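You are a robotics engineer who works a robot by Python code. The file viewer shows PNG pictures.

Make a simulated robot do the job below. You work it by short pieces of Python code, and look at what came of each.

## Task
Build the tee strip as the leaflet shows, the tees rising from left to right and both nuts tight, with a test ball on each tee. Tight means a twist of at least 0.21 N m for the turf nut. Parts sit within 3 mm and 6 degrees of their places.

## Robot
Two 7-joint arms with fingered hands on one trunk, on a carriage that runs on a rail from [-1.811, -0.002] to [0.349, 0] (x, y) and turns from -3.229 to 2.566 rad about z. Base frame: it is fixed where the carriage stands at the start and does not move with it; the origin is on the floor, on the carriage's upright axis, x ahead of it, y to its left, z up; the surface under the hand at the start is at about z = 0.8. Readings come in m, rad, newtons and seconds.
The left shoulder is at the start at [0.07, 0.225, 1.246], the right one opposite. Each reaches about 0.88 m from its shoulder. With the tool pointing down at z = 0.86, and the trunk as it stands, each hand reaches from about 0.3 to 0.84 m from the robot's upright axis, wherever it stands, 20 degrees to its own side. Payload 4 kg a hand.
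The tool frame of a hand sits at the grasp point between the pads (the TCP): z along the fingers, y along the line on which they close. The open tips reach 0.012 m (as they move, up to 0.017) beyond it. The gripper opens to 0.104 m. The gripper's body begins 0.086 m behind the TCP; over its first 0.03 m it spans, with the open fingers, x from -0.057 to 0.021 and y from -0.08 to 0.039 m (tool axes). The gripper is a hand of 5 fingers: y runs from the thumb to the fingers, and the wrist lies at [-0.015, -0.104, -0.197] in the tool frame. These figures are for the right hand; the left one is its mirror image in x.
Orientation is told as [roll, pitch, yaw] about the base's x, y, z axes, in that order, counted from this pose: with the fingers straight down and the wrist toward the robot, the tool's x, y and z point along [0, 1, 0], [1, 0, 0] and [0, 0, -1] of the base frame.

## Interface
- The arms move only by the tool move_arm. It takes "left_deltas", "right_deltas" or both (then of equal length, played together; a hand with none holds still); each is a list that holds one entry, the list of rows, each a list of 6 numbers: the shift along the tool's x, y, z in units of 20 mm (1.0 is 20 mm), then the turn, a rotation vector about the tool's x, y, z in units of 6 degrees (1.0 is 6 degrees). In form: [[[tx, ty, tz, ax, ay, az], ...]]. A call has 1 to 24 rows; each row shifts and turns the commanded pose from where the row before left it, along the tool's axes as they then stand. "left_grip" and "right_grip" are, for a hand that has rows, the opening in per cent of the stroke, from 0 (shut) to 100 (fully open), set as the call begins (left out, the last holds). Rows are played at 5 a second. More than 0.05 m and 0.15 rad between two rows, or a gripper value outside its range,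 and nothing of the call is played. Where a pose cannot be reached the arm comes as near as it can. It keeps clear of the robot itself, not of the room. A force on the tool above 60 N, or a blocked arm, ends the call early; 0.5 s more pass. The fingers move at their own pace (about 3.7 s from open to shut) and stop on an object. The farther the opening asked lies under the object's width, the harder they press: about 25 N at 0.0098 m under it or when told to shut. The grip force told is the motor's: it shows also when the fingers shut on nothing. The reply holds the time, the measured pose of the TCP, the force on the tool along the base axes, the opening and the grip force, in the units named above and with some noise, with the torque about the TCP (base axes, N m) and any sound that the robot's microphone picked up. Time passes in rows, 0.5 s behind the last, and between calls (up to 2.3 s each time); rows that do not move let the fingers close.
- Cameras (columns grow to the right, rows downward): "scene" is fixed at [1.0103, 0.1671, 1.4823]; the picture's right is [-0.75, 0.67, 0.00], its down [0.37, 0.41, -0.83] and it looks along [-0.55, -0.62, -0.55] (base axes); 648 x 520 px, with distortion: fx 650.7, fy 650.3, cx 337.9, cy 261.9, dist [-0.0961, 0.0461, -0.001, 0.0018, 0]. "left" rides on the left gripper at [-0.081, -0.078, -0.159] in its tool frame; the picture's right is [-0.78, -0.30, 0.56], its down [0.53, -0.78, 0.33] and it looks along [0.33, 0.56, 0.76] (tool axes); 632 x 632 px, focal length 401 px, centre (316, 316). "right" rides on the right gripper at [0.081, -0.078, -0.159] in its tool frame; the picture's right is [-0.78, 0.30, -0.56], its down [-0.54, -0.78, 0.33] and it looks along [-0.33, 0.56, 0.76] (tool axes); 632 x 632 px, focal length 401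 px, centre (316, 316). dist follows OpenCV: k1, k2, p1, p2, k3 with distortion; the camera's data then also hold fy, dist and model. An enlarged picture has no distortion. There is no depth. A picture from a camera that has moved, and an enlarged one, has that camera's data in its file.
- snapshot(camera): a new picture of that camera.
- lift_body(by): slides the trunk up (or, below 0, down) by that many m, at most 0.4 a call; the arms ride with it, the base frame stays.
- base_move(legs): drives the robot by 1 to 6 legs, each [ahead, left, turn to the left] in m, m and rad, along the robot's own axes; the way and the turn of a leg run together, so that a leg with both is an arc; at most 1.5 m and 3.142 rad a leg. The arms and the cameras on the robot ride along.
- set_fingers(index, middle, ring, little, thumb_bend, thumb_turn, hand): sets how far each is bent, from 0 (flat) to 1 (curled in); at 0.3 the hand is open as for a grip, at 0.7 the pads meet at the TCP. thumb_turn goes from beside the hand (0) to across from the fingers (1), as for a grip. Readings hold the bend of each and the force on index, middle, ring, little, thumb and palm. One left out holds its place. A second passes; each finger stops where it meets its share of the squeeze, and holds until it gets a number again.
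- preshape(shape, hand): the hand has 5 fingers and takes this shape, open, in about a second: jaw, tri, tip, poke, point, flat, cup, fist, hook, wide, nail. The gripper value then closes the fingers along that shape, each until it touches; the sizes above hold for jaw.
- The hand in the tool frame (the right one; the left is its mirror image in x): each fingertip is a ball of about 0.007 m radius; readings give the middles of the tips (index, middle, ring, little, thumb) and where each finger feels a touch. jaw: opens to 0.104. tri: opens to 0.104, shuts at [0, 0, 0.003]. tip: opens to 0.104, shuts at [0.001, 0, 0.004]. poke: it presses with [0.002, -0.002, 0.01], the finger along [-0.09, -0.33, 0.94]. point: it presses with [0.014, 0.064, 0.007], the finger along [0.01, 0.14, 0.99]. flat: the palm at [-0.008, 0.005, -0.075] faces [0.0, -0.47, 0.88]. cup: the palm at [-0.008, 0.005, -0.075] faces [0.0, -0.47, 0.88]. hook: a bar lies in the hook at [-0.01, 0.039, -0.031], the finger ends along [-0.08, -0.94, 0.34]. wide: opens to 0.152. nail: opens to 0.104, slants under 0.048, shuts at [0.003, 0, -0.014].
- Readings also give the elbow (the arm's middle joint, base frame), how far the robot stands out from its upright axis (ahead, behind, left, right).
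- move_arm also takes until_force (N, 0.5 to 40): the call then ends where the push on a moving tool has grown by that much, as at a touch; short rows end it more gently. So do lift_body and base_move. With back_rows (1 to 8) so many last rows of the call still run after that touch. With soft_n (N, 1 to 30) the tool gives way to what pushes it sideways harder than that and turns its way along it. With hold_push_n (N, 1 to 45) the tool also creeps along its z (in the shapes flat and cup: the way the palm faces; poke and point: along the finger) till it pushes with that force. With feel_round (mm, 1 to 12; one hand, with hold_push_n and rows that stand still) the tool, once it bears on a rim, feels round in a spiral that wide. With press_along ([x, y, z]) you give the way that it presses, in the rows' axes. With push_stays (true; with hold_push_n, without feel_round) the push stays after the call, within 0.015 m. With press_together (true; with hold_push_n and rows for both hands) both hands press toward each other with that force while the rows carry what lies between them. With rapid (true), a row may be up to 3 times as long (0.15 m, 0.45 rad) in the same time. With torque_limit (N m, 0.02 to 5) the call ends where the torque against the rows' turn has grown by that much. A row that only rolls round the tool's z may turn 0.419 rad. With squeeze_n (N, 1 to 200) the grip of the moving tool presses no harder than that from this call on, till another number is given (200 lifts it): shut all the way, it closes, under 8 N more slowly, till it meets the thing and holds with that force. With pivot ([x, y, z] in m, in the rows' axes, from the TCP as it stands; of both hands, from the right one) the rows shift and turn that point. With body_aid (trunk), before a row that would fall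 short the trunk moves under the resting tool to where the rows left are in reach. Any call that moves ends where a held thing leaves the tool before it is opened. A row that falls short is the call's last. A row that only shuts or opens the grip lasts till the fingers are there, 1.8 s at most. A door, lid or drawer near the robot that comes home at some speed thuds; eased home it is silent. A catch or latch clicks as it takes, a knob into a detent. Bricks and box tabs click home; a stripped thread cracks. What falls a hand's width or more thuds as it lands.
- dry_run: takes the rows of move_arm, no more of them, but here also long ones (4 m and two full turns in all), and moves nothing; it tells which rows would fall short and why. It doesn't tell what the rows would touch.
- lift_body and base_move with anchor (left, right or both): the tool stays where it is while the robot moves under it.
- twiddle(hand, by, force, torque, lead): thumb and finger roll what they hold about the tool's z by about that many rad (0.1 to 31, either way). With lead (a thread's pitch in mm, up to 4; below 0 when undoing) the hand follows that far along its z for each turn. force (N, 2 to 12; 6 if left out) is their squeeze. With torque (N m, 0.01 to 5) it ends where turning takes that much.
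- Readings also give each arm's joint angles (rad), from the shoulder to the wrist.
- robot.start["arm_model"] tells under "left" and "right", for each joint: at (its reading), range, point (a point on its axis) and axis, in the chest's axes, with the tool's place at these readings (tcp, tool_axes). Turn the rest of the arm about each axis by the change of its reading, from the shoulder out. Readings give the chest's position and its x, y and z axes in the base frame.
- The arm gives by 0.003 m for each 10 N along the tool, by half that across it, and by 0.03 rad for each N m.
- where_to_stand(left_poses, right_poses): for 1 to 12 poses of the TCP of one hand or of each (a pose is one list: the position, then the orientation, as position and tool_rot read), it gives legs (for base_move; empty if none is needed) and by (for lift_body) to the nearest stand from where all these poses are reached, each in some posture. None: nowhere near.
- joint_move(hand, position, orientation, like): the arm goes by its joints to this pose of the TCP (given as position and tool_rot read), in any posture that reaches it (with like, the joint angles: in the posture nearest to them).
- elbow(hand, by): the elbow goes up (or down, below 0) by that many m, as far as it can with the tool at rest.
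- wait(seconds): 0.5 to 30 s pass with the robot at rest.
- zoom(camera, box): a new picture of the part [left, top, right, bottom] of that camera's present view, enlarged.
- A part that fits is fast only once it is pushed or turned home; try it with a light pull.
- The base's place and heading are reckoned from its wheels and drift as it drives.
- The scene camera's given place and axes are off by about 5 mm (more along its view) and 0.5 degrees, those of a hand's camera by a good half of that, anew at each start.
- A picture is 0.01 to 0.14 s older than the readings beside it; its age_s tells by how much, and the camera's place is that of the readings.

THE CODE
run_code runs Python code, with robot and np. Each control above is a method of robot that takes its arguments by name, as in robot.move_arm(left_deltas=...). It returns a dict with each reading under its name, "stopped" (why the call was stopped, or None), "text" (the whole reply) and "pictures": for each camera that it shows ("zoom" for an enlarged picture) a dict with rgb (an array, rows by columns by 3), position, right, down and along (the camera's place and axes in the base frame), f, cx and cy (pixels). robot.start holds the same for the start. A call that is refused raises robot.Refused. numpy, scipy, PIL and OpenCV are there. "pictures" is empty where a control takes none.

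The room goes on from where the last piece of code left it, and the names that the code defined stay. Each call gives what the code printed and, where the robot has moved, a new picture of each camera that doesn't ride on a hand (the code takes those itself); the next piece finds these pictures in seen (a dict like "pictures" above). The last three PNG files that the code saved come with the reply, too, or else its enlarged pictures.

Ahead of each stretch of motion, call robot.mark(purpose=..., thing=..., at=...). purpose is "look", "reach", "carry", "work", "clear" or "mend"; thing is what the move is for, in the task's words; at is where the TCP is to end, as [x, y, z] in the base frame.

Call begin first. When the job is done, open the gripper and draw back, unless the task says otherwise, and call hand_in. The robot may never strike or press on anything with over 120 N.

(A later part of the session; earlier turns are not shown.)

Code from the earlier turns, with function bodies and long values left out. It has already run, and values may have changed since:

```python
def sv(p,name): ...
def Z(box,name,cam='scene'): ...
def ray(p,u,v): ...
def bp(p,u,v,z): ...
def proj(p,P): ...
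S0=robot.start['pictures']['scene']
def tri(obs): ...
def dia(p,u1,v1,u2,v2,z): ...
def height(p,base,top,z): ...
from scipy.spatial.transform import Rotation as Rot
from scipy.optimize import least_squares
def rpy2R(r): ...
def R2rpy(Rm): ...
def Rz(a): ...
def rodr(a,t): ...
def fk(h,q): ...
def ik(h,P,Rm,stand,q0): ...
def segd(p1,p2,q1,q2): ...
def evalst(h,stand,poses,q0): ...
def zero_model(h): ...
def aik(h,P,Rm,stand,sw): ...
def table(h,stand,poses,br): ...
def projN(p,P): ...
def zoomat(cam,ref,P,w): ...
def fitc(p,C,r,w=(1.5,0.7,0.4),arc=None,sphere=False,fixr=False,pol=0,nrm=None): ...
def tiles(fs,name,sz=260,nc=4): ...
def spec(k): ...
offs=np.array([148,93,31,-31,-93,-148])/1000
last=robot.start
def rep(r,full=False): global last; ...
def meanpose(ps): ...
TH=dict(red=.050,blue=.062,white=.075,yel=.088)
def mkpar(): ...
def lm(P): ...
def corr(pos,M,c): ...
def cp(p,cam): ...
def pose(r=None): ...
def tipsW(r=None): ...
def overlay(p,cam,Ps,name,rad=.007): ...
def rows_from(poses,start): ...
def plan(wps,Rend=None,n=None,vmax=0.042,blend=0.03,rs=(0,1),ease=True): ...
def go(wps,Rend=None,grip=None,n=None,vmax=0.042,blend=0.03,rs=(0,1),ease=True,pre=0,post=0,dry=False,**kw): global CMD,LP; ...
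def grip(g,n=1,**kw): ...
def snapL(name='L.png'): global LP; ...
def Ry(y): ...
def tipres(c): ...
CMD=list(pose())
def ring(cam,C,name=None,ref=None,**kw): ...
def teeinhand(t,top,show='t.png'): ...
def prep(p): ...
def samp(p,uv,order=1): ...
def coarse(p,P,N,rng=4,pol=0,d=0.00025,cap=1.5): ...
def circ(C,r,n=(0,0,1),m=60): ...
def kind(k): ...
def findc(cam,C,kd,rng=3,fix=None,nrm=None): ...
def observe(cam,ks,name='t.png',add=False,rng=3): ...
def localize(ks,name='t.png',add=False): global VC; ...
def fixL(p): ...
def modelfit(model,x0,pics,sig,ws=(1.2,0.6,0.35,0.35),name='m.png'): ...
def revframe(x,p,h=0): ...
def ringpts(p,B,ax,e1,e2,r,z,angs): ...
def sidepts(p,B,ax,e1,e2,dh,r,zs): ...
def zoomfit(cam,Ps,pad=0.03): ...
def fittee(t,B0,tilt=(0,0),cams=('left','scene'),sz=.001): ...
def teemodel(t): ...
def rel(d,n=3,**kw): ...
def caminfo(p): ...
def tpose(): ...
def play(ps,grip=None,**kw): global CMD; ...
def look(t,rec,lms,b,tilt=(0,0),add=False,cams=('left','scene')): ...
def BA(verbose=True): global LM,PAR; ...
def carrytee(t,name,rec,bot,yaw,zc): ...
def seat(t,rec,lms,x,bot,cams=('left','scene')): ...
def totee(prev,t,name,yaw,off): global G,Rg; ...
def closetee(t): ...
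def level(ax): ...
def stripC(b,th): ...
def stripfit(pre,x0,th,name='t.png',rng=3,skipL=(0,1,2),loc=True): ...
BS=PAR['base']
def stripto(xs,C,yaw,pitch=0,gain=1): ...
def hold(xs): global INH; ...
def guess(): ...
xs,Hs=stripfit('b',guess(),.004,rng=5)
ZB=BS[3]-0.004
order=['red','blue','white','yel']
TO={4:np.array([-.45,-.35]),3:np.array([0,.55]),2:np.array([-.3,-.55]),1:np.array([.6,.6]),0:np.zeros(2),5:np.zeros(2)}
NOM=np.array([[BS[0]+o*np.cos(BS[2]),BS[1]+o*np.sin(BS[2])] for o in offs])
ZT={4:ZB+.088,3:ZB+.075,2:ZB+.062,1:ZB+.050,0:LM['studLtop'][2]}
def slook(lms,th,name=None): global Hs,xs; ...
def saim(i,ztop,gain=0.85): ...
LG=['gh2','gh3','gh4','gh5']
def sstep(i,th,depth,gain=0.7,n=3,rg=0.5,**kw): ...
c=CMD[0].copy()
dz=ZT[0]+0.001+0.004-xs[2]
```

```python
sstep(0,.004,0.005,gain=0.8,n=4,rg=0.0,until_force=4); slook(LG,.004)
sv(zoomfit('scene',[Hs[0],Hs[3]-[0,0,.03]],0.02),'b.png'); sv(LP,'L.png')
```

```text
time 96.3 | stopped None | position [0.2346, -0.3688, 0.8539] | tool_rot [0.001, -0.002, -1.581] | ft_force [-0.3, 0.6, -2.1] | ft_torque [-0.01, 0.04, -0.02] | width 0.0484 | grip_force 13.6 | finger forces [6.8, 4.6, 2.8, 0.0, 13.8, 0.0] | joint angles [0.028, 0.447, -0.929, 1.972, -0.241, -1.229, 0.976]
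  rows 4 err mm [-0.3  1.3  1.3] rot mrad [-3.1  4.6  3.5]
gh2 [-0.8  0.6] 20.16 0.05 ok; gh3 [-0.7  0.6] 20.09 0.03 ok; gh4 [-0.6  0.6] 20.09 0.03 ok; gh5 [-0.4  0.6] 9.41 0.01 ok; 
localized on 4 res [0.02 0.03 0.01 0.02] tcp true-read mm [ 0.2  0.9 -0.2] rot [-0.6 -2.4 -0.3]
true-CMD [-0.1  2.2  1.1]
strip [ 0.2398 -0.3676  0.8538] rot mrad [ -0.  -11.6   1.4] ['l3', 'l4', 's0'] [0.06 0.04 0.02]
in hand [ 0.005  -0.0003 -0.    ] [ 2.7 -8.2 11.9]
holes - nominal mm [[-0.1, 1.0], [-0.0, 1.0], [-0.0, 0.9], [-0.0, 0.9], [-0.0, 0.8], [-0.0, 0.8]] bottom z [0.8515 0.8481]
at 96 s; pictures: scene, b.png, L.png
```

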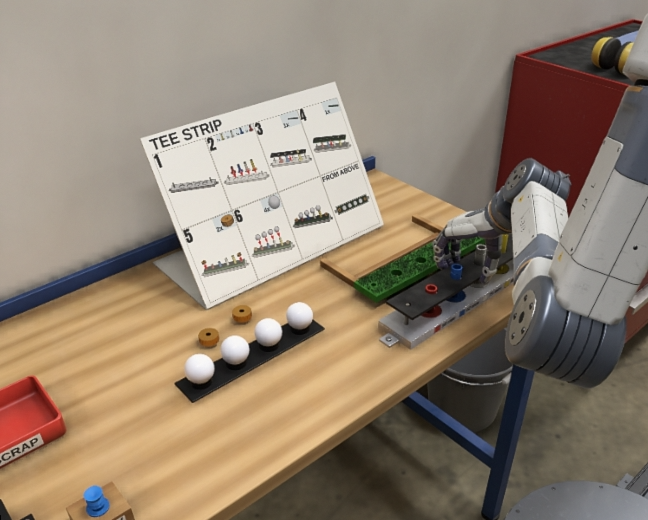

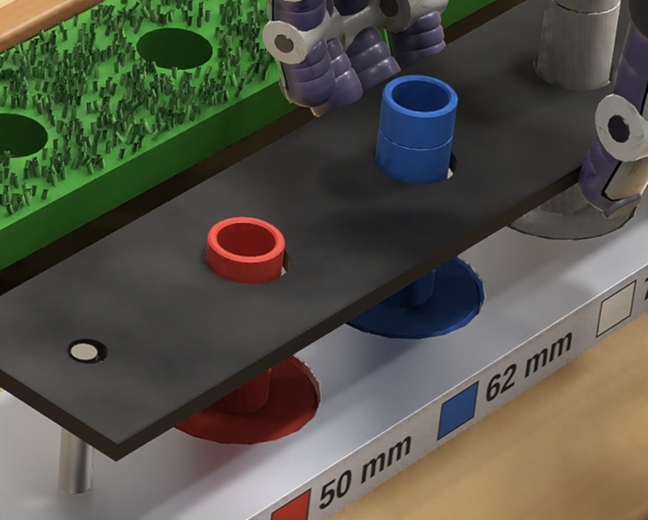

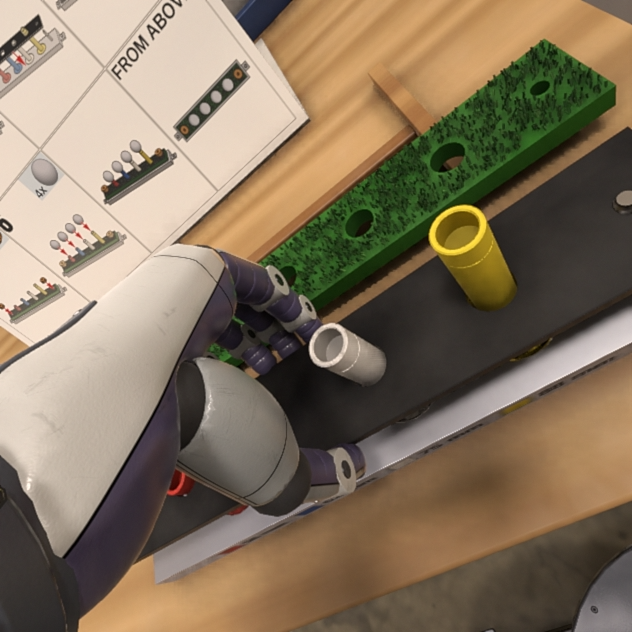

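```python
c=CMD[0].copy(); pp,Rm=tpose(); dz=BS[3]+0.0112-pp[2]
play([(c+[0,-0.0008,dz*s],None) for s in (.05,.17,.33,.5,.66,.8,.92,1)],until_force=5)
slook(['gh2','gh3','gh4','gh5'],.004)
sv(zoomfit('scene',[Hs[0],Hs[4]+[0,0,.03]],0.03),'b.png'); sv(LP,'L.png')
```

```text
time 98.2 | stopped None | position [0.2349, -0.371, 0.828] | tool_rot [0.001, -0.003, -1.581] | ft_force [1.2, 1.4, 0.2] | ft_torque [-0.08, -0.03, 0.03] | width 0.0484 | grip_force 13.2 | finger forces [6.9, 6.2, 2.2, 0.0, 14.4, 0.1] | joint angles [0.03, 0.436, -0.944, 1.887, -0.262, -1.157, 1.011]
  rows 8 err mm [-0.  -0.1  2.5] rot mrad [-4.1  4.6  3.5]
gh2 [0.5 0.2] 20.11 0.06 ok; gh3 [0.4 0.2] 20.18 0.03 ok; gh4 [0.2 0.1] 20.19 0.03 ok; gh5 [0.1 0.1] 9.46 0.01 ok; 
localized on 4 res [0.   0.02 0.01 0.01] tcp true-read mm [-0.8  0.9  0.7] rot [ 0.5 -1.5  0.1]
true-CMD [-0.8  0.8  3.1]
strip [ 0.2393 -0.3693  0.8287] rot mrad [  0.  -12.5  -4. ] ['l3', 'l4'] [0. 0.]
in hand [ 0.0051 -0.0008 -0.    ] [  2.6 -10.1   6.1]
holes - nominal mm [[-0.6, -1.4], [-0.6, -1.2], [-0.6, -0.9], [-0.6, -0.6], [-0.6, -0.3], [-0.6, -0.1]] bottom z [0.8265 0.8228]
at 98 s; pictures: scene, b.png, L.png
```

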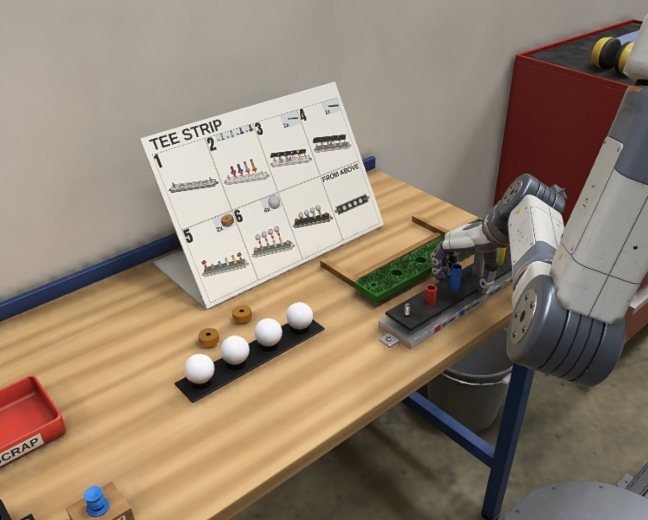

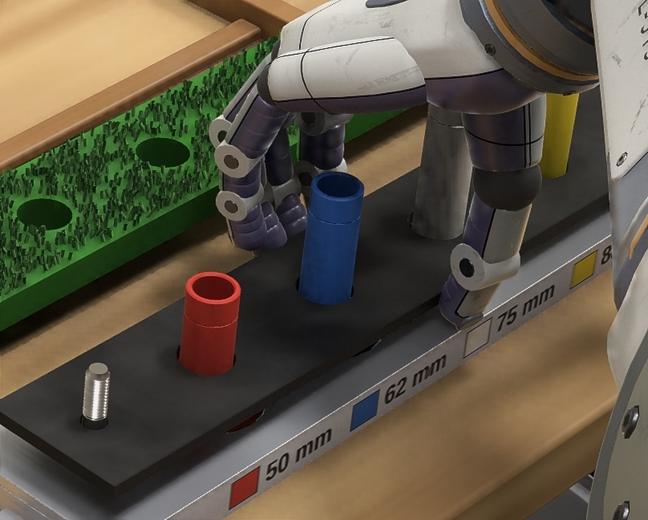

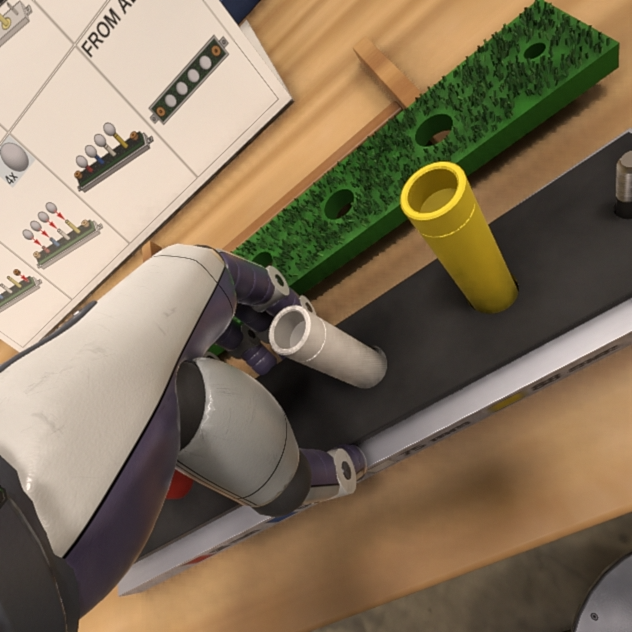

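```python
robot.mark(purpose='clear',thing='black strip',at=(CMD[0]+[0,0,0.08]).tolist())
grip(67)
snapL(); localize(LG,name=None)
xs,Hs=stripfit('b',np.r_[BS[:2],BS[3]+0.004,0,0,BS[2]],.004,rng=1.5)
sv(zoomfit('scene',[Hs[0]+[.03,0,0],Hs[4]+[0,0,.03]],0.03),'b.png')
```

```text
time 99.2 | stopped None | position [0.2342, -0.3711, 0.8276] | tool_rot [0.001, -0.002, -1.581] | ft_force [-0.3, -0.5, -0.3] | ft_torque [0.01, 0.01, 0.02] | width 0.0731 | grip_force 0.1 | finger forces [0.0, 0.0, 0.0, 0.0, 0.0, 0.0] | joint angles [0.03, 0.436, -0.944, 1.883, -0.262, -1.154, 1.009]
  tips [[-0.0058, 0.041, 0.0036], [0.0114, 0.0435, 0.0038], [0.0267, 0.0419, -0.0001], [0.0429, 0.0437, -0.013], [0.0012, -0.0443, 0.003]]
gh2 [-0.6  0.7] 19.93 0.07 NO; gh3 [-0.3  0.8] 20.05 0.03 ok; gh4 [0.  0.7] 20.05 0.03 ok; gh5 [0.3 0.7] 9.39 0.01 ok; 
localized on 3 res [0.01 0.   0.01] tcp true-read mm [ 0.2  0.6 -0.4] rot [-0.9 -2.6 -0.3]
strip [ 0.2396 -0.3693  0.8205] rot mrad [-0.   1.3  1.9] ['s1', 's2'] [0. 0.]
at 99 s; pictures: scene, L.png, t.png, b.png
```

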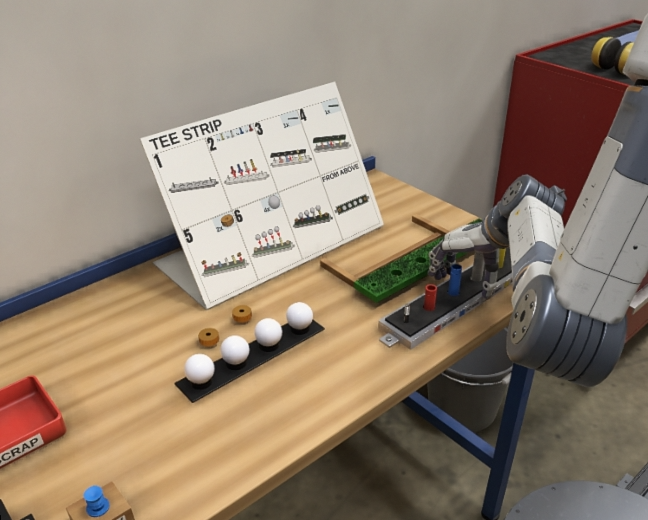

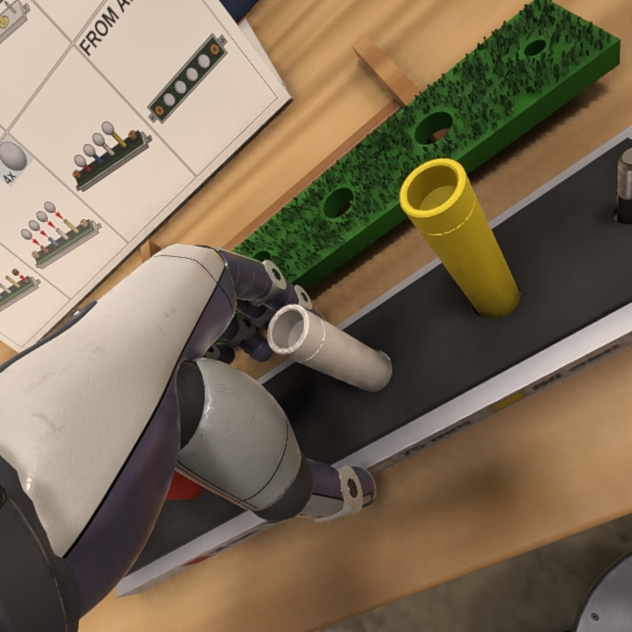

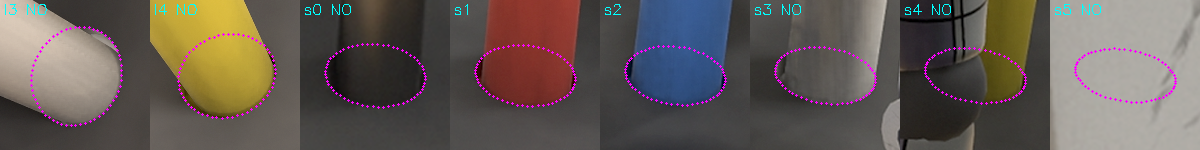

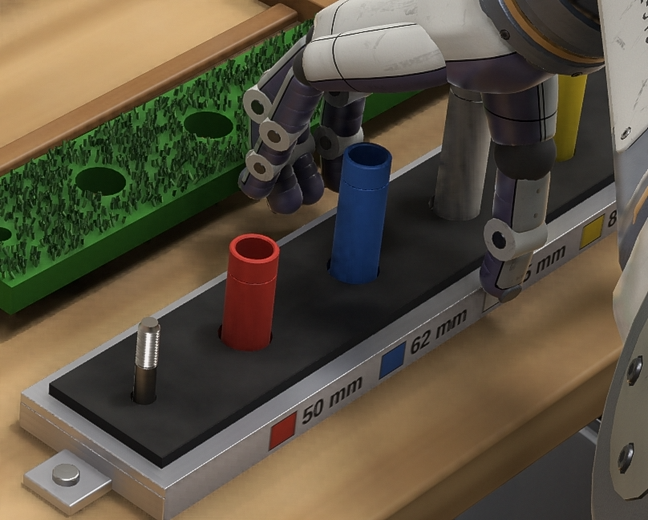

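```python
TOBS={t:[] for t in order}
def teetops(cams=('scene','left'),name=None):
    A={}
    for i,t in enumerate(order):
        C=np.r_[NOM[i+1],ZB+TH[t]]
        for cam in cams:
            f=findc(cam,C,'top',2.5,fix=fixL if cam=='left' else None)
            if f is not None and f['ok'] and f['res']<0.04: A[t+cam]=f; TOBS[t].append((f['p'],*f['uv'])); print(t,cam,((f['C']-C)*1000).round(2)[:2],end='; ')
    print()
    if name and A: tiles(A,name,150,8)
teetops()
Gn=PAR['g']; Rg=Ry(-np.pi/2+Gn[2]-0.008)
G=np.array([Gn[0],Gn[1],Gn[3]])-Rg@np.array([0.005,-0.0003,-0.002]); off=np.array([-0.001,0.0005,0.0022])
robot.mark(purpose='reach',thing='turf strip',at=G.tolist())
Dr=Rot.from_rotvec([-0.003,0.0025,0.003]).as_matrix()
go([np.r_[CMD[0][:2],0.917],np.r_[G[:2],0.917],G-off],Dr.T@Rg,blend=0.03,n=15)
snapL(); localize(['gh3','gh4','gh5','studRtop'],add=False); pp,Rm=tpose(); print('true-CMD',(pp-CMD[0])*1000)
print('strip top in tool',Rm.T@(np.array([Gn[0],Gn[1],Gn[3]])-pp),'rot err mrad',Rot.from_matrix(Rm@Rg.T).as_rotvec()*1000)
teetops(name='t2.png')
```

```text
red scene [1.33 1.04]; white left [-0.46  1.06]; yel left [-0.34  0.42]; 
time 102.6 | stopped None | position [0.209, -0.4669, 0.8238] | tool_rot [0.002, 0.002, -1.6] | ft_force [0.0, -0.1, 0.0] | ft_torque [0.02, 0.02, 0.05] | width 0.0726 | grip_force 0.1 | finger forces [0.1, 0.0, 0.1, 0.0, 0.1, 0.0] | joint angles [0.236, 0.278, -0.906, 1.614, -0.131, -1.103, 0.892]
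  rows 15 err mm [-1.9  0.3  1.2] rot mrad [-1.1  0.5 -1.3]
gh3 [-0.6  0.3] 20.11 0.03 ok; gh4 [-0.4  0.2] 20.14 0.03 ok; 
localized on 2 res [0.02 0.01] tcp true-read mm [0.6 1.1 0.6] rot [0.4 0.3 0.2]
true-CMD [-1.3041  1.4547  1.7475]
strip top in tool [ 0.0053  0.0006 -0.0024] rot err mrad [ 2.3926 -1.7044 -4.0854]
red scene [1.32 1.04]; blue scene [0.55 0.27];
at 103 s; pictures: scene, L.png, t.png, t2.png
```

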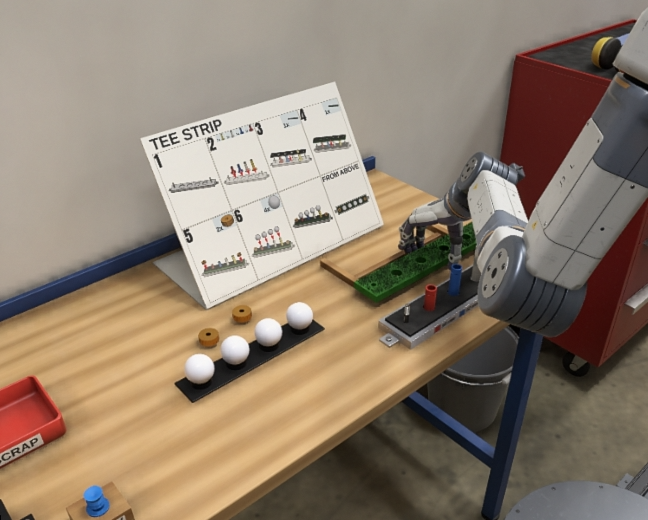

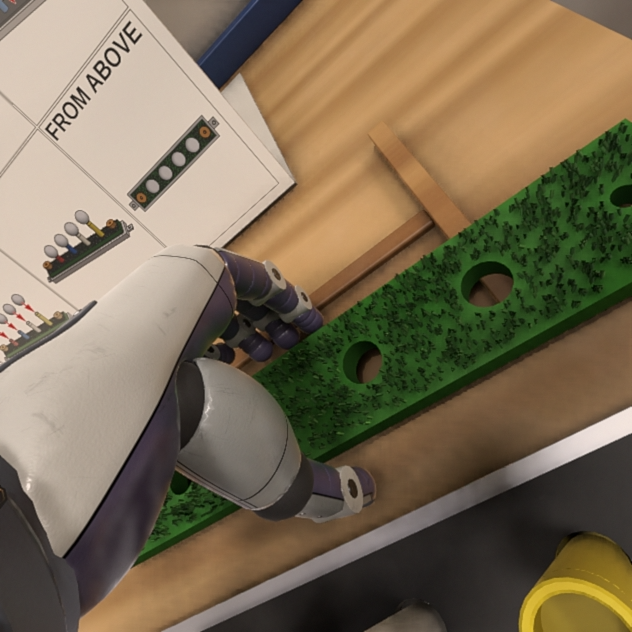

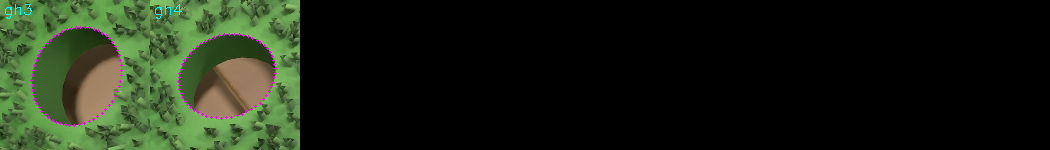

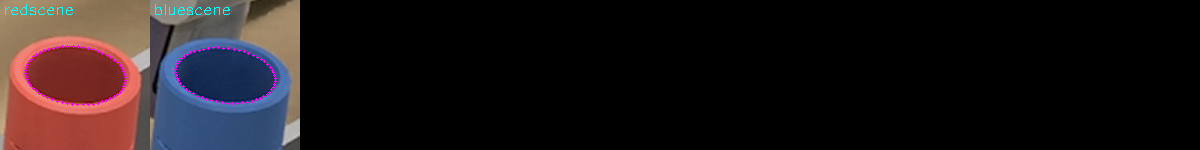

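```python
play([(CMD[0]+Rm@[0,0.0006,0],None)]*7,grip=41.5,squeeze_n=18); print(last['left_fingertips'])
assert min(last['left_finger forces'][:3])>0.5
TO.update({4:np.array([-.35,.3]),3:np.array([-.3,.85]),2:np.array([0.0,-.15]),1:np.array([.7,.6])})
def slook(lms,th,name=None,rng=2.5,x0=None):
    global xs,Hs,VC
    snapL(None); VC=np.zeros(6); x0=guess() if x0 is None else x0
    def holes(x): return x[:3]+np.outer(offs,Rot.from_rotvec(x[3:]).as_matrix()[:,0])
    S=[];Lo=[];A={}
    def nd(f): d=np.r_[(f['uv']-[f['p']['cx'],f['p']['cy']])/f['p']['f'],1]; return d/np.linalg.norm(d)
    for cam in ('left','scene'):
        for i,C in enumerate(holes(x0)):
            if (cam=='left' and i not in (3,4)) or (cam=='scene' and i==5): continue
            f=findc(cam,C,'hs' if i in(0,5) else 'hl',rng)
            if f is None: continue
            A[cam[0]+str(i)+('' if f['ok'] else ' NO')]=f
            thr=ZT[i%5]>C[2]-0.002
            if f['ok']:
                sg=0.0004 if thr else (0.0002 if cam=='scene' and i>2 else 0.00008)
                S.append((i,*ray(f['p'],*f['uv']),sg)) if cam=='scene' else Lo.append((i,nd(f),sg))
    Tt=[]
    for i in (3,4):
        C=np.r_[NOM[i]+TO[i]/1000,ZT[i]-0.0003]
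        if C[2]>x0[2]-(0.03 if i==4 else 0.008):
            f=findc('left',C,'top',2)
            if f is not None:
                A['t%d'%i+('' if f['ok'] else ' NO')]=f
                if f['ok']: Tt.append((i,C,nd(f),0.0002 if C[2]<x0[2]-th else 0.0005))
    pos,M=corr(*meanpose([LP]),PAR['left'])
    def pe(q,d): return q-d*(q@d)
    def g(y):
        H=holes(y[:6]);p_,M_=corr(pos,M,y[6:])
        return np.concatenate([pe(H[i]-o,d)/s for i,o,d,s in S]+[pe((H[i]-p_)@M_,d)/s for i,d,s in Lo]+[pe((C-p_)@M_,d)/s for i,C,d,s in Tt]+[(y[:6]-x0)/SPR,y[6:]/np.r_[[.0008]*3,[.0008]*3]])
    so=least_squares(g,np.r_[x0,VC],x_scale=1e-3,loss='soft_l1',f_scale=2); xs=so.x[:6];VC=so.x[6:];Hs=holes(xs)
    if name: tiles(A,name,140,9)
    print('strip',xs[:3],'rot',(xs[3:]*1000).round(1),['s%d'%s[0] for s in S]+['l%d'%s[0] for s in Lo]+['t%d'%s[0] for s in Tt],np.linalg.norm(so.fun[:-12].reshape(-1,3),axis=1).round(1),'VC',(VC*1000).round(1))
    print('true-CMD',((tpose()[0]-CMD[0])*1000).round(1),'holes - nominal mm',((Hs[:,:2]-NOM)*1000).round(1).tolist(),'bottom z',(Hs[[0,5],2]-th).round(4))
SPR=np.array([.005,.005,.0002,.001,.001,.05]); TG=0.012
slook(None,TG,x0=np.r_[Gn[0],Gn[1],Gn[3],0,0,Gn[2]]); hold(xs)
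tg,Q=stripto(xs,[BS[0],BS[1],ZT[4]+TG+0.007],BS[2]); tg-=np.array([0.0008,0,0])
robot.mark(purpose='carry',thing='turf strip',at=[tg[0],tg[1],0.83])
go([np.r_[CMD[0][:2],0.935],np.r_[tg[:2],0.935],tg],Q,blend=0.03,n=14,rs=(0.15,0.9))
SPR=np.array([.002,.002,.002,.001,.01,.01])
slook(None,TG,'t.png',rng=4); hold(xs); sv(LP,'L.png')
sv(zoomat('scene',S0,xs[:3]-[0,0,.04],200),'a.png')
```

```text
time 104.8 | stopped None | position [0.2101, -0.4674, 0.8235] | tool_rot [0.002, 0.002, -1.6] | ft_force [0.1, -0.7, -0.5] | ft_torque [0.01, 0.04, -0.02] | width 0.0481 | grip_force 12.5 | finger forces [6.1, 3.8, 1.8, 0.2, 11.7, 0.0] | joint angles [0.236, 0.279, -0.906, 1.614, -0.131, -1.101, 0.89]
  rows 7 err mm [-0.8  0.4  0.9] rot mrad [-1.1  0.5 -1.3]
[[-0.0053, 0.0305, 0.0034], [0.0108, 0.0315, 0.0029], [0.0278, 0.0296, 0.0002], [0.0431, 0.0268, -0.0113], [0.0004, -0.0348, 0.003]]
strip [ 0.2156 -0.4638  0.8268] rot [-0.   0.1  2.4] ['s1', 's2', 's4', 'l3', 'l4'] [0.3 0.2 0.4 0.2 0.5] VC [ 0.3 -0.1 -0.3  0.   0.1 -0. ]
true-CMD [-0.4  0.8  1. ] holes - nominal mm [[-24.3, -95.0], [-24.3, -95.1], [-24.3, -95.2], [-24.3, -95.3], [-24.3, -95.4], [-24.3, -95.5]] bottom z [0.8148 0.8148]
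in hand [ 0.005  -0.0034 -0.0032] [-0.4  3.1 31. ]
time 108.1 | stopped None | position [0.2327, -0.3735, 0.9168] | tool_rot [0.002, 0.002, -1.6] | ft_force [-0.5, -0.6, -0.3] | ft_torque [0.01, 0.05, 0.03] | width 0.0478 | grip_force 12.3 | finger forces [6.1, 3.8, 1.8, 0.1, 11.7, 0.1] | joint angles [0.087, 0.45, -0.908, 2.138, -0.154, -1.408, 0.899]
  rows 14 err mm [-1.7 -1.   2.5] rot mrad [-1.1  0.6  0.4]
strip [ 0.238  -0.3702  0.9202] rot [-0.   4.9 -0.3] ['s0', 's1', 's2', 's3', 'l3', 'l4', 't4'] [0.3 0.2 1.  0.3 0.3 0.2 1.7] VC [ 0.8  0.  -0.8 -0.   0.2  0.1]
true-CMD [-1.7 -0.5  3.4] holes - nominal mm [[-1.9, -1.8], [-1.9, -1.7], [-1.9, -1.7], [-1.9, -1.6], [-1.9, -1.6], [-1.9, -1.5]] bottom z [0.9074 0.9089]
in hand [ 0.0052 -0.003  -0.0025] [-0.6  8.2 29. ]
at 108 s; pictures: scene, t.png, L.png, a.png
```

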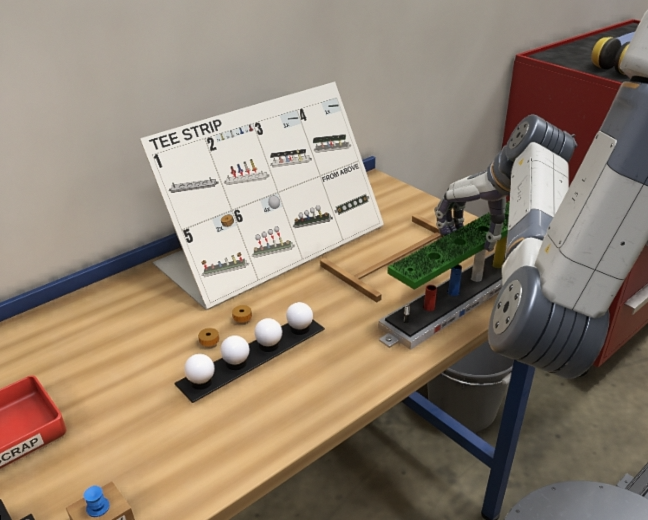

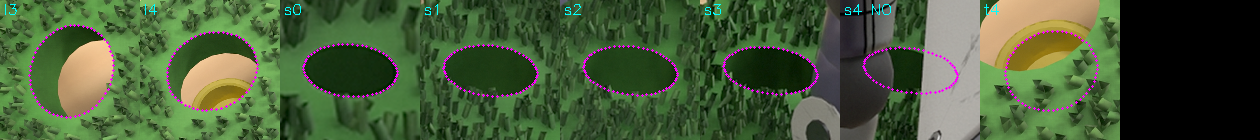

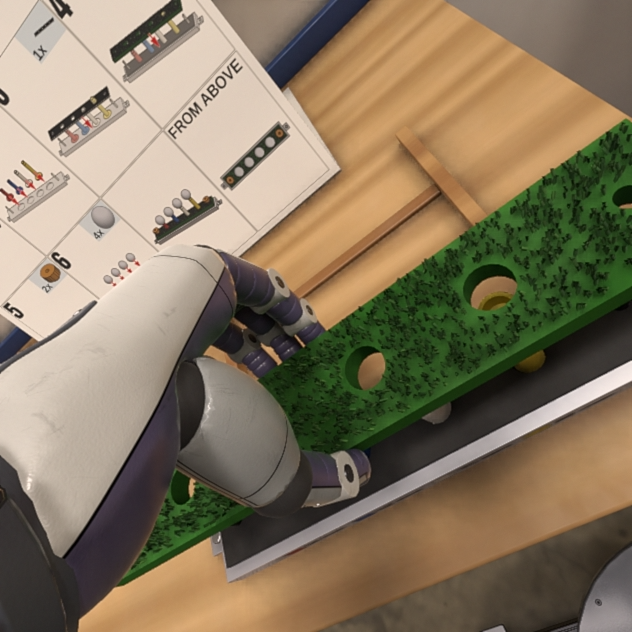

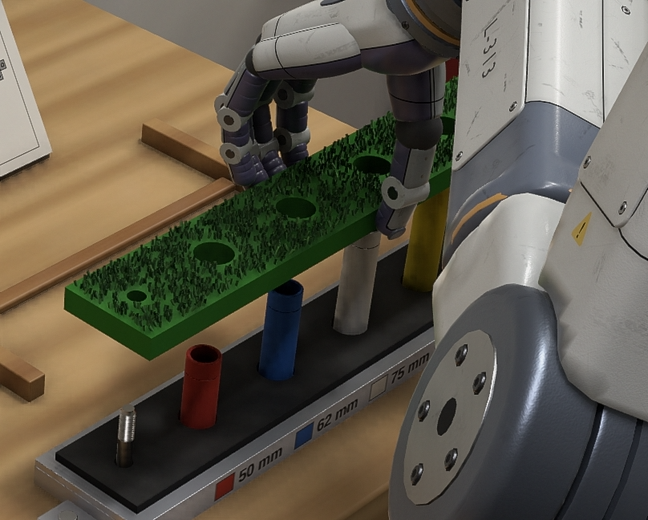

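```python
sstep(4,TG,-0.0015,gain=0.75,rg=0.5); slook(None,TG,'t.png'); hold(xs)
p=zoomfit('left',[Hs[4]],0.025); sv(p,'a.png')
f=fitc(p,Hs[4]-[0,0,TG],.01002,w=(1,.5,.3),arc=(125,235),fixr=True); print('bottom rim - top rim',(f['C']-Hs[4])*1000,f['res'])
```

```text
time 109.2 | stopped None | position [0.2339, -0.3693, 0.9106] | tool_rot [0.002, 0.002, -1.6] | ft_force [0.2, 0.7, -1.7] | ft_torque [0.01, 0.02, 0.01] | width 0.0477 | grip_force 12.0 | finger forces [5.8, 3.6, 2.8, 0.3, 12.3, 0.0] | joint angles [0.073, 0.459, -0.909, 2.128, -0.162, -1.386, 0.908]
  rows 3 err mm [-1.7  1.8  3.3] rot mrad [-1.1  3.  -0.1]
strip [ 0.2397 -0.3671  0.9131] rot [ -0.    1.4 -23.6] ['s0', 's1', 's2', 's3', 'l3', 'l4', 't4'] [0.4 0.4 0.8 0.2 0.3 0.6 1.1] VC [ 0.3  1.2  0.3 -0.2  0.1 -0. ]
true-CMD [-1.4  0.9  3.3] holes - nominal mm [[-0.2, -2.2], [-0.2, -0.8], [-0.2, 0.7], [-0.1, 2.2], [-0.1, 3.7], [-0.1, 5.0]] bottom z [0.9009 0.9013]
in hand [ 0.0054 -0.0033 -0.0025] [-1.4  3.8  5.6]
bottom rim - top rim [ -0.006    0.4373 -12.    ] 0.02018210104491429
at 109 s; pictures: scene, t.png, a.png
```

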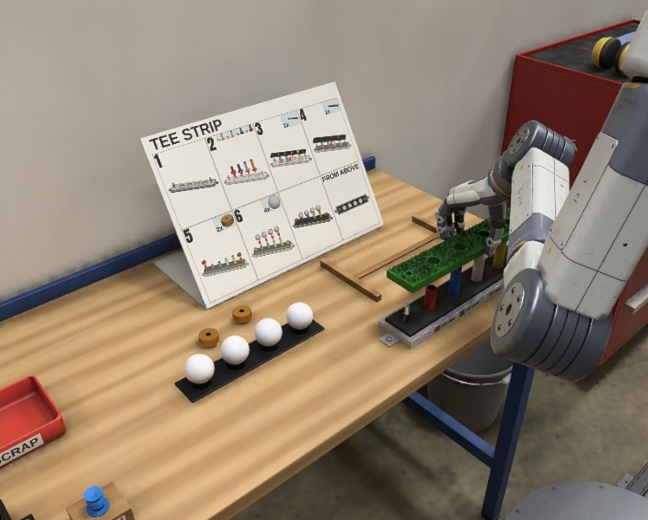

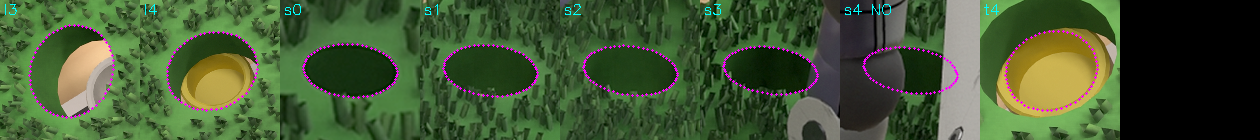

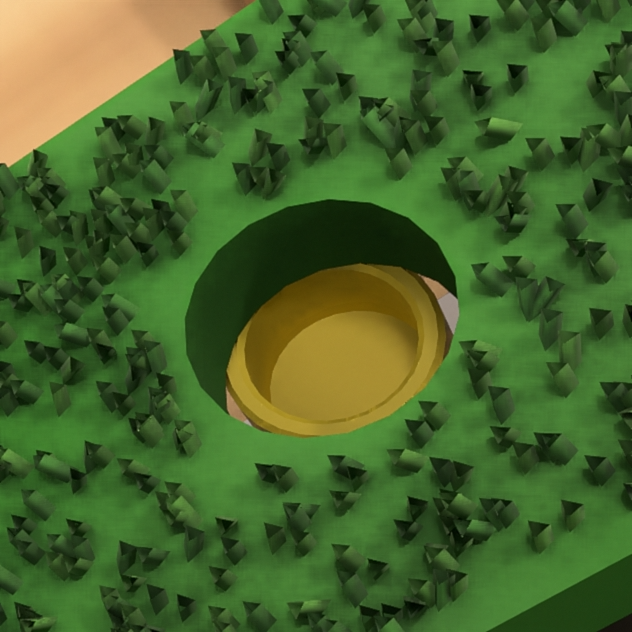

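```python
TG=0.013
for i in (1,2,3,4): ZT[i]-=0.0004
sstep(4,TG,-0.0012,gain=0.95,rg=1.0,n=2); slook(None,TG,'t.png'); hold(xs)
p=zoomfit('left',[Hs[4]],0.025); sv(p,'a.png')
```

```text
time 109.9 | stopped None | position [0.234, -0.3695, 0.9107] | tool_rot [0.002, 0.002, -1.581] | ft_force [-0.2, 0.1, -2.2] | ft_torque [0.03, 0.0, 0.0] | width 0.0478 | grip_force 11.0 | finger forces [5.7, 3.9, 2.0, 0.5, 11.6, 0.1] | joint angles [0.07, 0.45, -0.908, 2.126, -0.175, -1.396, 0.918]
  rows 2 err mm [-1.6  2.8  3.1] rot mrad [-1.1  4.4 -5.3]
strip [ 0.24   -0.3671  0.9132] rot [-0.  -3.3 -3.9] ['s0', 's1', 's2', 's3', 'l3', 'l4', 't4'] [0.3 0.2 1.  0.5 0.5 0.1 2.1] VC [ 0.4  0.4 -0.5 -0.   0.1  0.3]
true-CMD [-1.2  2.1  3.1] holes - nominal mm [[0.1, 0.7], [0.1, 1.0], [0.1, 1.3], [0.1, 1.5], [0.1, 1.8], [0.1, 2.1]] bottom z [0.9007 0.8997]
in hand [ 0.0055 -0.0032 -0.0026] [-1.9 -1.7  7.6]
at 110 s; pictures: scene, t.png, a.png
```

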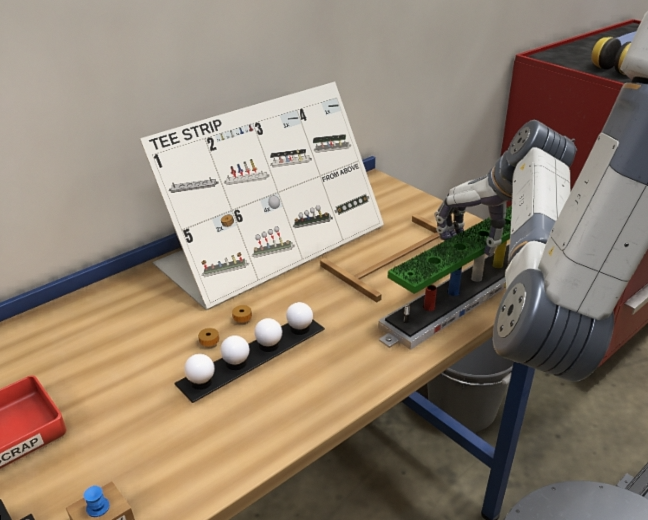

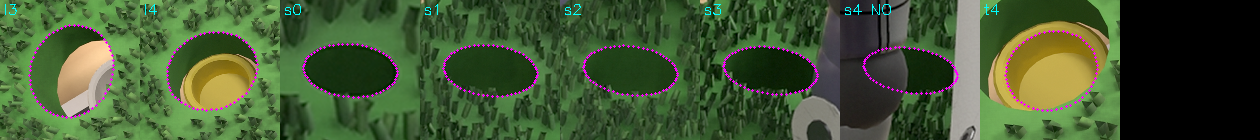

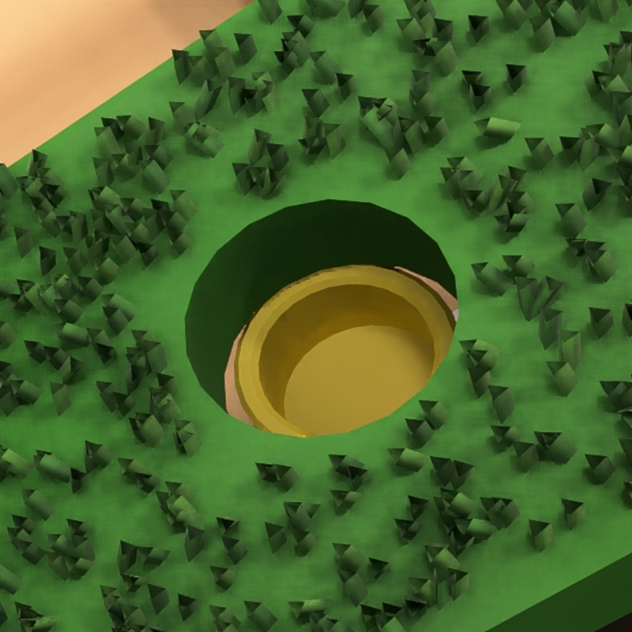

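```python
def upd(i):
    f=findc('left',np.r_[NOM[i]+TO[i]/1000,ZT[i]],'top',2,fix=fixL)
    if f is not None and f['ok']: TO[i]=(f['C'][:2]-NOM[i])*1000
    e=TO[i]-(Hs[i,:2]-NOM[i])*1000; print('tee',i,TO[i].round(2),'tee - hole',e.round(2)); return np.linalg.norm(e)
upd(4)
sstep(4,TG,-0.0008,gain=0.8,rg=0.6,n=2); slook(None,TG); hold(xs)
if upd(4)<0.9:
    sstep(4,TG,0.004,gain=0.7,rg=0.3); slook(None,TG); hold(xs)
    if Hs[4,2]-TG<ZT[4]-0.002:
        sstep(3,TG,-0.001,rg=0.3); slook(None,TG,'t.png'); hold(xs)
sv(zoomfit('left',[Hs[3],Hs[4]],0.02),'b.png')
```

```text
tee 4 [-0.24 -0.01] tee - hole [-0.37 -1.84]
time 110.5 | stopped None | position [0.2351, -0.3728, 0.9098] | tool_rot [0.002, 0.002, -1.573] | ft_force [0.3, 0.3, -1.7] | ft_torque [0.01, 0.03, 0.02] | width 0.0477 | grip_force 11.5 | finger forces [5.8, 3.9, 1.9, 0.5, 11.8, 0.0] | joint angles [0.072, 0.447, -0.906, 2.119, -0.178, -1.396, 0.923]
  rows 2 err mm [-0.2  0.7  2.7] rot mrad [-1.2  2.4 -0.1]
strip [ 0.2399 -0.3687  0.9121] rot [-0.  -5.3 15.5] ['s0', 's1', 's2', 's3', 'l3', 'l4', 't4'] [0.2 0.1 0.7 0.3 0.5 0.3 1.3] VC [-0.5  0.8  0.5 -0.1 -0.1  0.3]
true-CMD [-0.7  1.7  2.6] holes - nominal mm [[0.0, 2.0], [0.1, 1.2], [0.1, 0.3], [0.1, -0.7], [0.1, -1.6], [0.1, -2.4]] bottom z [0.8999 0.8983]
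in hand [ 0.0052 -0.0031 -0.0025] [-2.  -2.7 16.9]
tee 4 [-0.24 -0.01] tee - hole [-0.32  1.57]
at 111 s; pictures: scene, b.png
```

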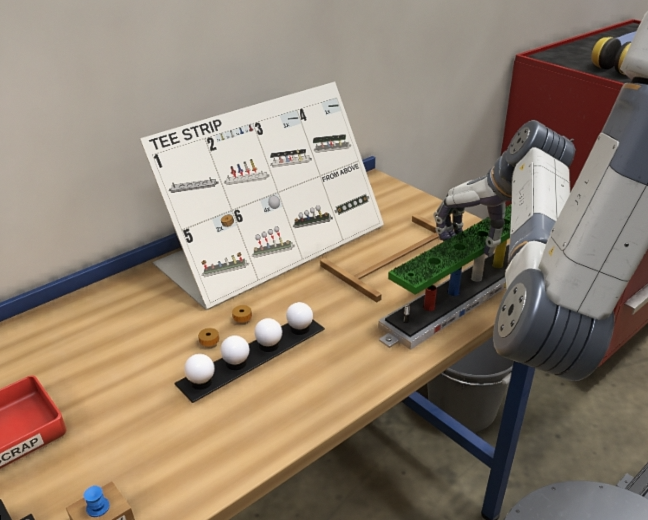

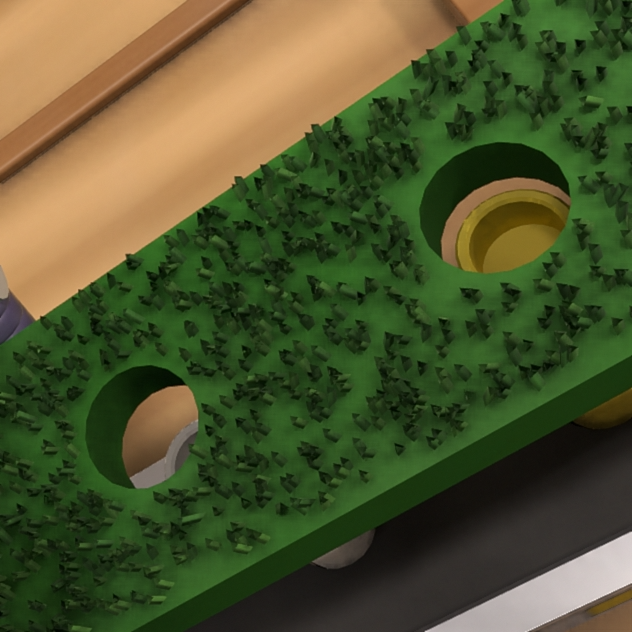

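```python
sstep(4,TG,-0.0008,gain=0.85,rg=0.75,n=3); slook(None,TG); hold(xs); print(last['text'].split('left_joint')[0][-420:])
if upd(4)<0.9:
    sstep(4,TG,0.004,gain=0.7,rg=0.3); slook(None,TG); hold(xs)
    if Hs[4,2]-TG<ZT[4]-0.002:
        sstep(3,TG,-0.001,rg=0.3); slook(None,TG,'t.png'); hold(xs)
sv(zoomfit('left',[Hs[3],Hs[4]],0.02),'b.png')
```

```text
time 111.3 | stopped None | position [0.2351, -0.3728, 0.9095] | tool_rot [0.002, 0.003, -1.58] | ft_force [0.3, -0.6, -1.3] | ft_torque [-0.01, 0.03, -0.01] | width 0.0477 | grip_force 11.0 | finger forces [6.1, 3.9, 1.5, 0.2, 11.5, 0.0] | joint angles [0.072, 0.45, -0.906, 2.119, -0.173, -1.391, 0.916]
  rows 3 err mm [0.  0.3 2. ] rot mrad [-0.1 -1.6  4.1]
strip [ 0.2396 -0.3689  0.9119] rot [-0.   0.5 22.7] ['s0', 's1', 's2', 's3', 'l3', 'l4', 't4'] [0.5 0.4 0.7 0.4 0.3 0.1 2.4] VC [-0.9 -0.1  0.   0.  -0.1  0.1]
true-CMD [-0.2  1.4  2. ] holes - nominal mm [[-0.2, 2.9], [-0.2, 1.7], [-0.2, 0.3], [-0.2, -1.0], [-0.2, -2.4], [-0.2, -3.6]] bottom z [0.8988 0.899 ]
in hand [ 0.0047 -0.003  -0.0024] [-1.9  2.8 33.7]
e: 11.0
left_shape: jaw
left_bend: [0.52, 0.52, 0.53, 0.57, 0.5, 1.0]
left_finger forces: [6.1, 3.9, 1.5, 0.2, 11.5, 0.0]
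left_fingertips: [[-0.006, 0.0308, 0.0037], [0.0108, 0.0315, 0.0029], [0.0275, 0.0308, -0.0002], [0.0431, 0.0268, -0.0113], [-0.0002, -0.0352, 0.0037]]
left_touch: [[-0.006, 0.0256, 0.0038], [0.0109, 0.0241, 0.0036], [0.027, 0.0253, -0.0005], [0.0424, 0.0247, -0.0059], [-0.0001, -0.0298, 0.0032]]

tee 4 [-0.4  -1.15] tee - hole [-0.22  1.24]
at 111 s; pictures: scene, b.png
```

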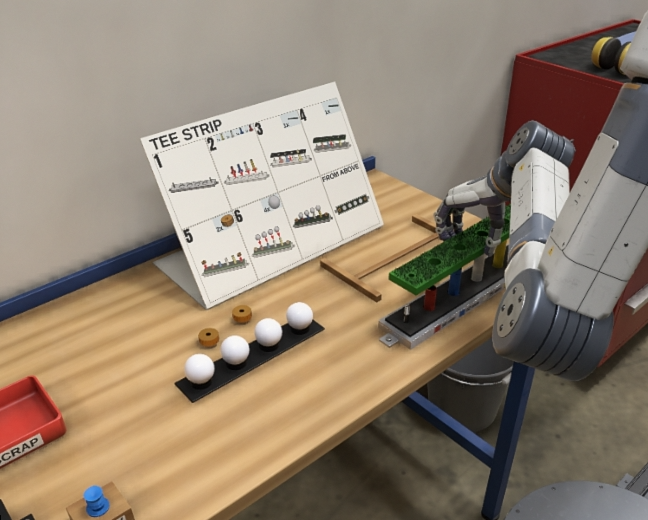

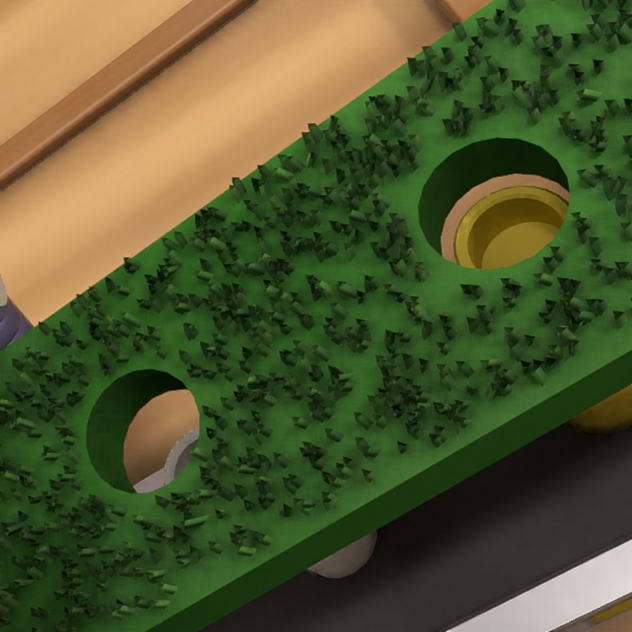

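```python
robot.mark(purpose='carry',thing='turf strip',at=[0.235,-0.371,0.83])
rep(robot.set_fingers(hand='left',little=0.4)); print(last['left_fingertips'],last['left_bend'])
slook(None,TG,'t.png',rng=4); hold(xs); upd(4)
sv(zoomfit('left',[Hs[3],Hs[4]],0.02),'b.png')
```

```text
time 112.4 | stopped None | position [0.2351, -0.3728, 0.9095] | tool_rot [0.002, 0.003, -1.58] | ft_force [0.4, 0.8, -2.4] | ft_torque [0.0, 0.0, -0.04] | width 0.0512 | grip_force 11.7 | finger forces [6.1, 4.0, 1.6, 0.0, 11.8, 0.1] | joint angles [0.072, 0.45, -0.906, 2.119, -0.173, -1.391, 0.918]
[[-0.006, 0.0308, 0.0037], [0.0108, 0.0315, 0.0029], [0.0269, 0.0298, -0.0002], [0.0411, 0.0368, -0.011], [-0.0009, -0.0352, 0.0029]] [0.52, 0.52, 0.52, 0.48, 0.52, 1.0]
strip [ 0.2399 -0.3699  0.9107] rot [-0.  11.8 33.4] ['s0', 'l3', 't4'] [0.1 0.1 1.1] VC [-0.5 -0.6  0.3  0.1 -0.1 -0.1]
true-CMD [-0.6  0.9  1.7] holes - nominal mm [[-0.1, 3.5], [-0.0, 1.7], [0.0, -0.3], [0.1, -2.4], [0.1, -4.4], [0.1, -6.2]] bottom z [0.896  0.8995]
in hand [ 0.0054 -0.0024 -0.0015] [-1.9 14.  44.3]
tee 4 [-0.48 -0.28] tee - hole [-0.57  4.1 ]
at 112 s; pictures: scene, t.png, b.png
```

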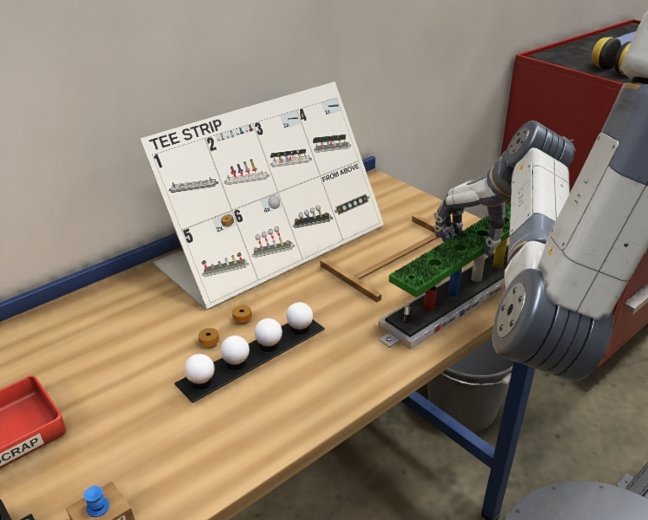

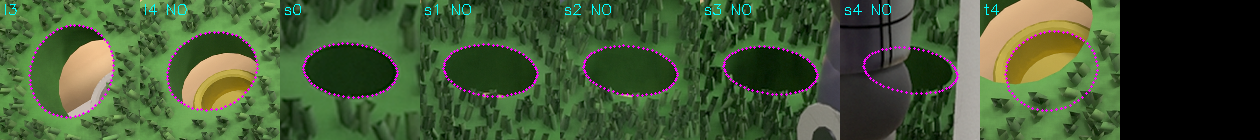

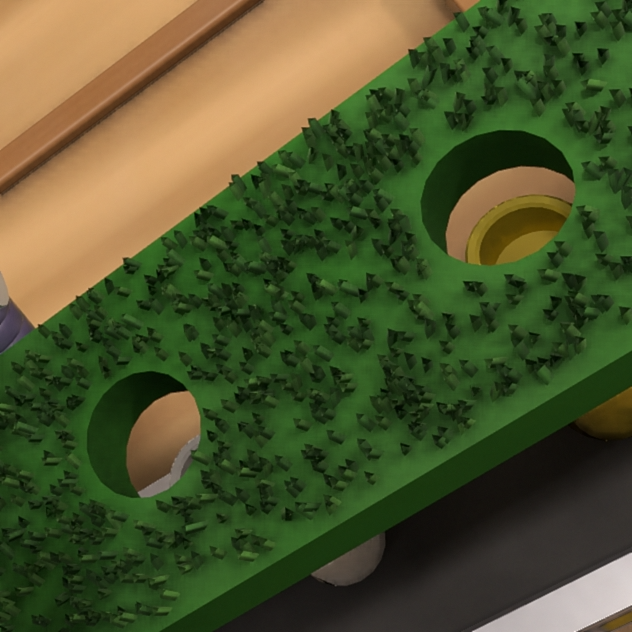

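```python
def stripmodel(th,holesL=(3,4),holesS=(0,1,2,3)):
    def m(x,p):
        Rm=Rot.from_rotvec(x[3:6]).as_matrix(); left=p['position'][0]<0.9; P=[];N=[]; ax=Rm[:,2]
        for i in (holesL if left else holesS):
            B=x[:3]+offs[i]*Rm[:,0]; v=p['position']-B; e1=v-ax*(v@ax);e1/=np.linalg.norm(e1);e2=np.cross(ax,e1); r=.00466 if i in(0,5) else .01002
            a,b=ringpts(p,B,ax,e1,e2,r,0,np.arange(0,360,8.));P.append(a);N.append(b)
            if left: a,b=ringpts(p,B,ax,e1,e2,r,-th,np.arange(124,237,4.));P.append(a);N.append(b)
        def seg(a,b,n,k):
            q=x[:3]+(np.array(a)+np.outer(np.linspace(0,1,k),np.subtract(b,a)))@Rm.T; t=Rm@np.subtract(b,a); nn=np.cross(t,p['position']-q); nn/=np.linalg.norm(nn,axis=1)[:,None]; P.append(q);N.append(nn)
        w,l=.028,.168
        if left: seg([-.1,w,0],[-.03,w,0],0,30);seg([-.1,w,-th],[-.03,w,-th],0,30);seg([-.1,-w,0],[-.04,-w,0],0,30)
        else: seg([l,-w,0],[l,w,0],0,25);seg([l,-w,-th],[l,w,-th],0,25);seg([.02,w,0],[l,w,0],0,40);seg([.02,w,-th],[l,w,-th],0,40)
        P=np.vstack(P);return P,np.vstack(N),np.zeros(len(P))
    return m
def fullfit(x0,ws=(2.5,1.5,.8,.4,.4),**kw):
    H=x0[:3]+np.outer(offs,Rot.from_rotvec(x0[3:]).as_matrix()[:,0])
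    pics=[zoomfit('left',[H[3],H[4]],0.03),zoomfit('scene',[H[0],H[3]],0.035)]
    x,res=modelfit(stripmodel(TG,**kw),x0,pics,np.array([.005]*3+[.2]*3),ws=ws); print('full',x[:3],(x[3:]*1000).round(1),round(res,2)); return x
x1=fullfit(xs); x1=fullfit(x1)
```

```text
full [ 0.2394 -0.3693  0.912 ] [-4.7 24.3 26.1] 0.04
full [ 0.2394 -0.3693  0.912 ] [-5.  24.4 26. ] 0.05
at 112 s; pictures: m.png
```

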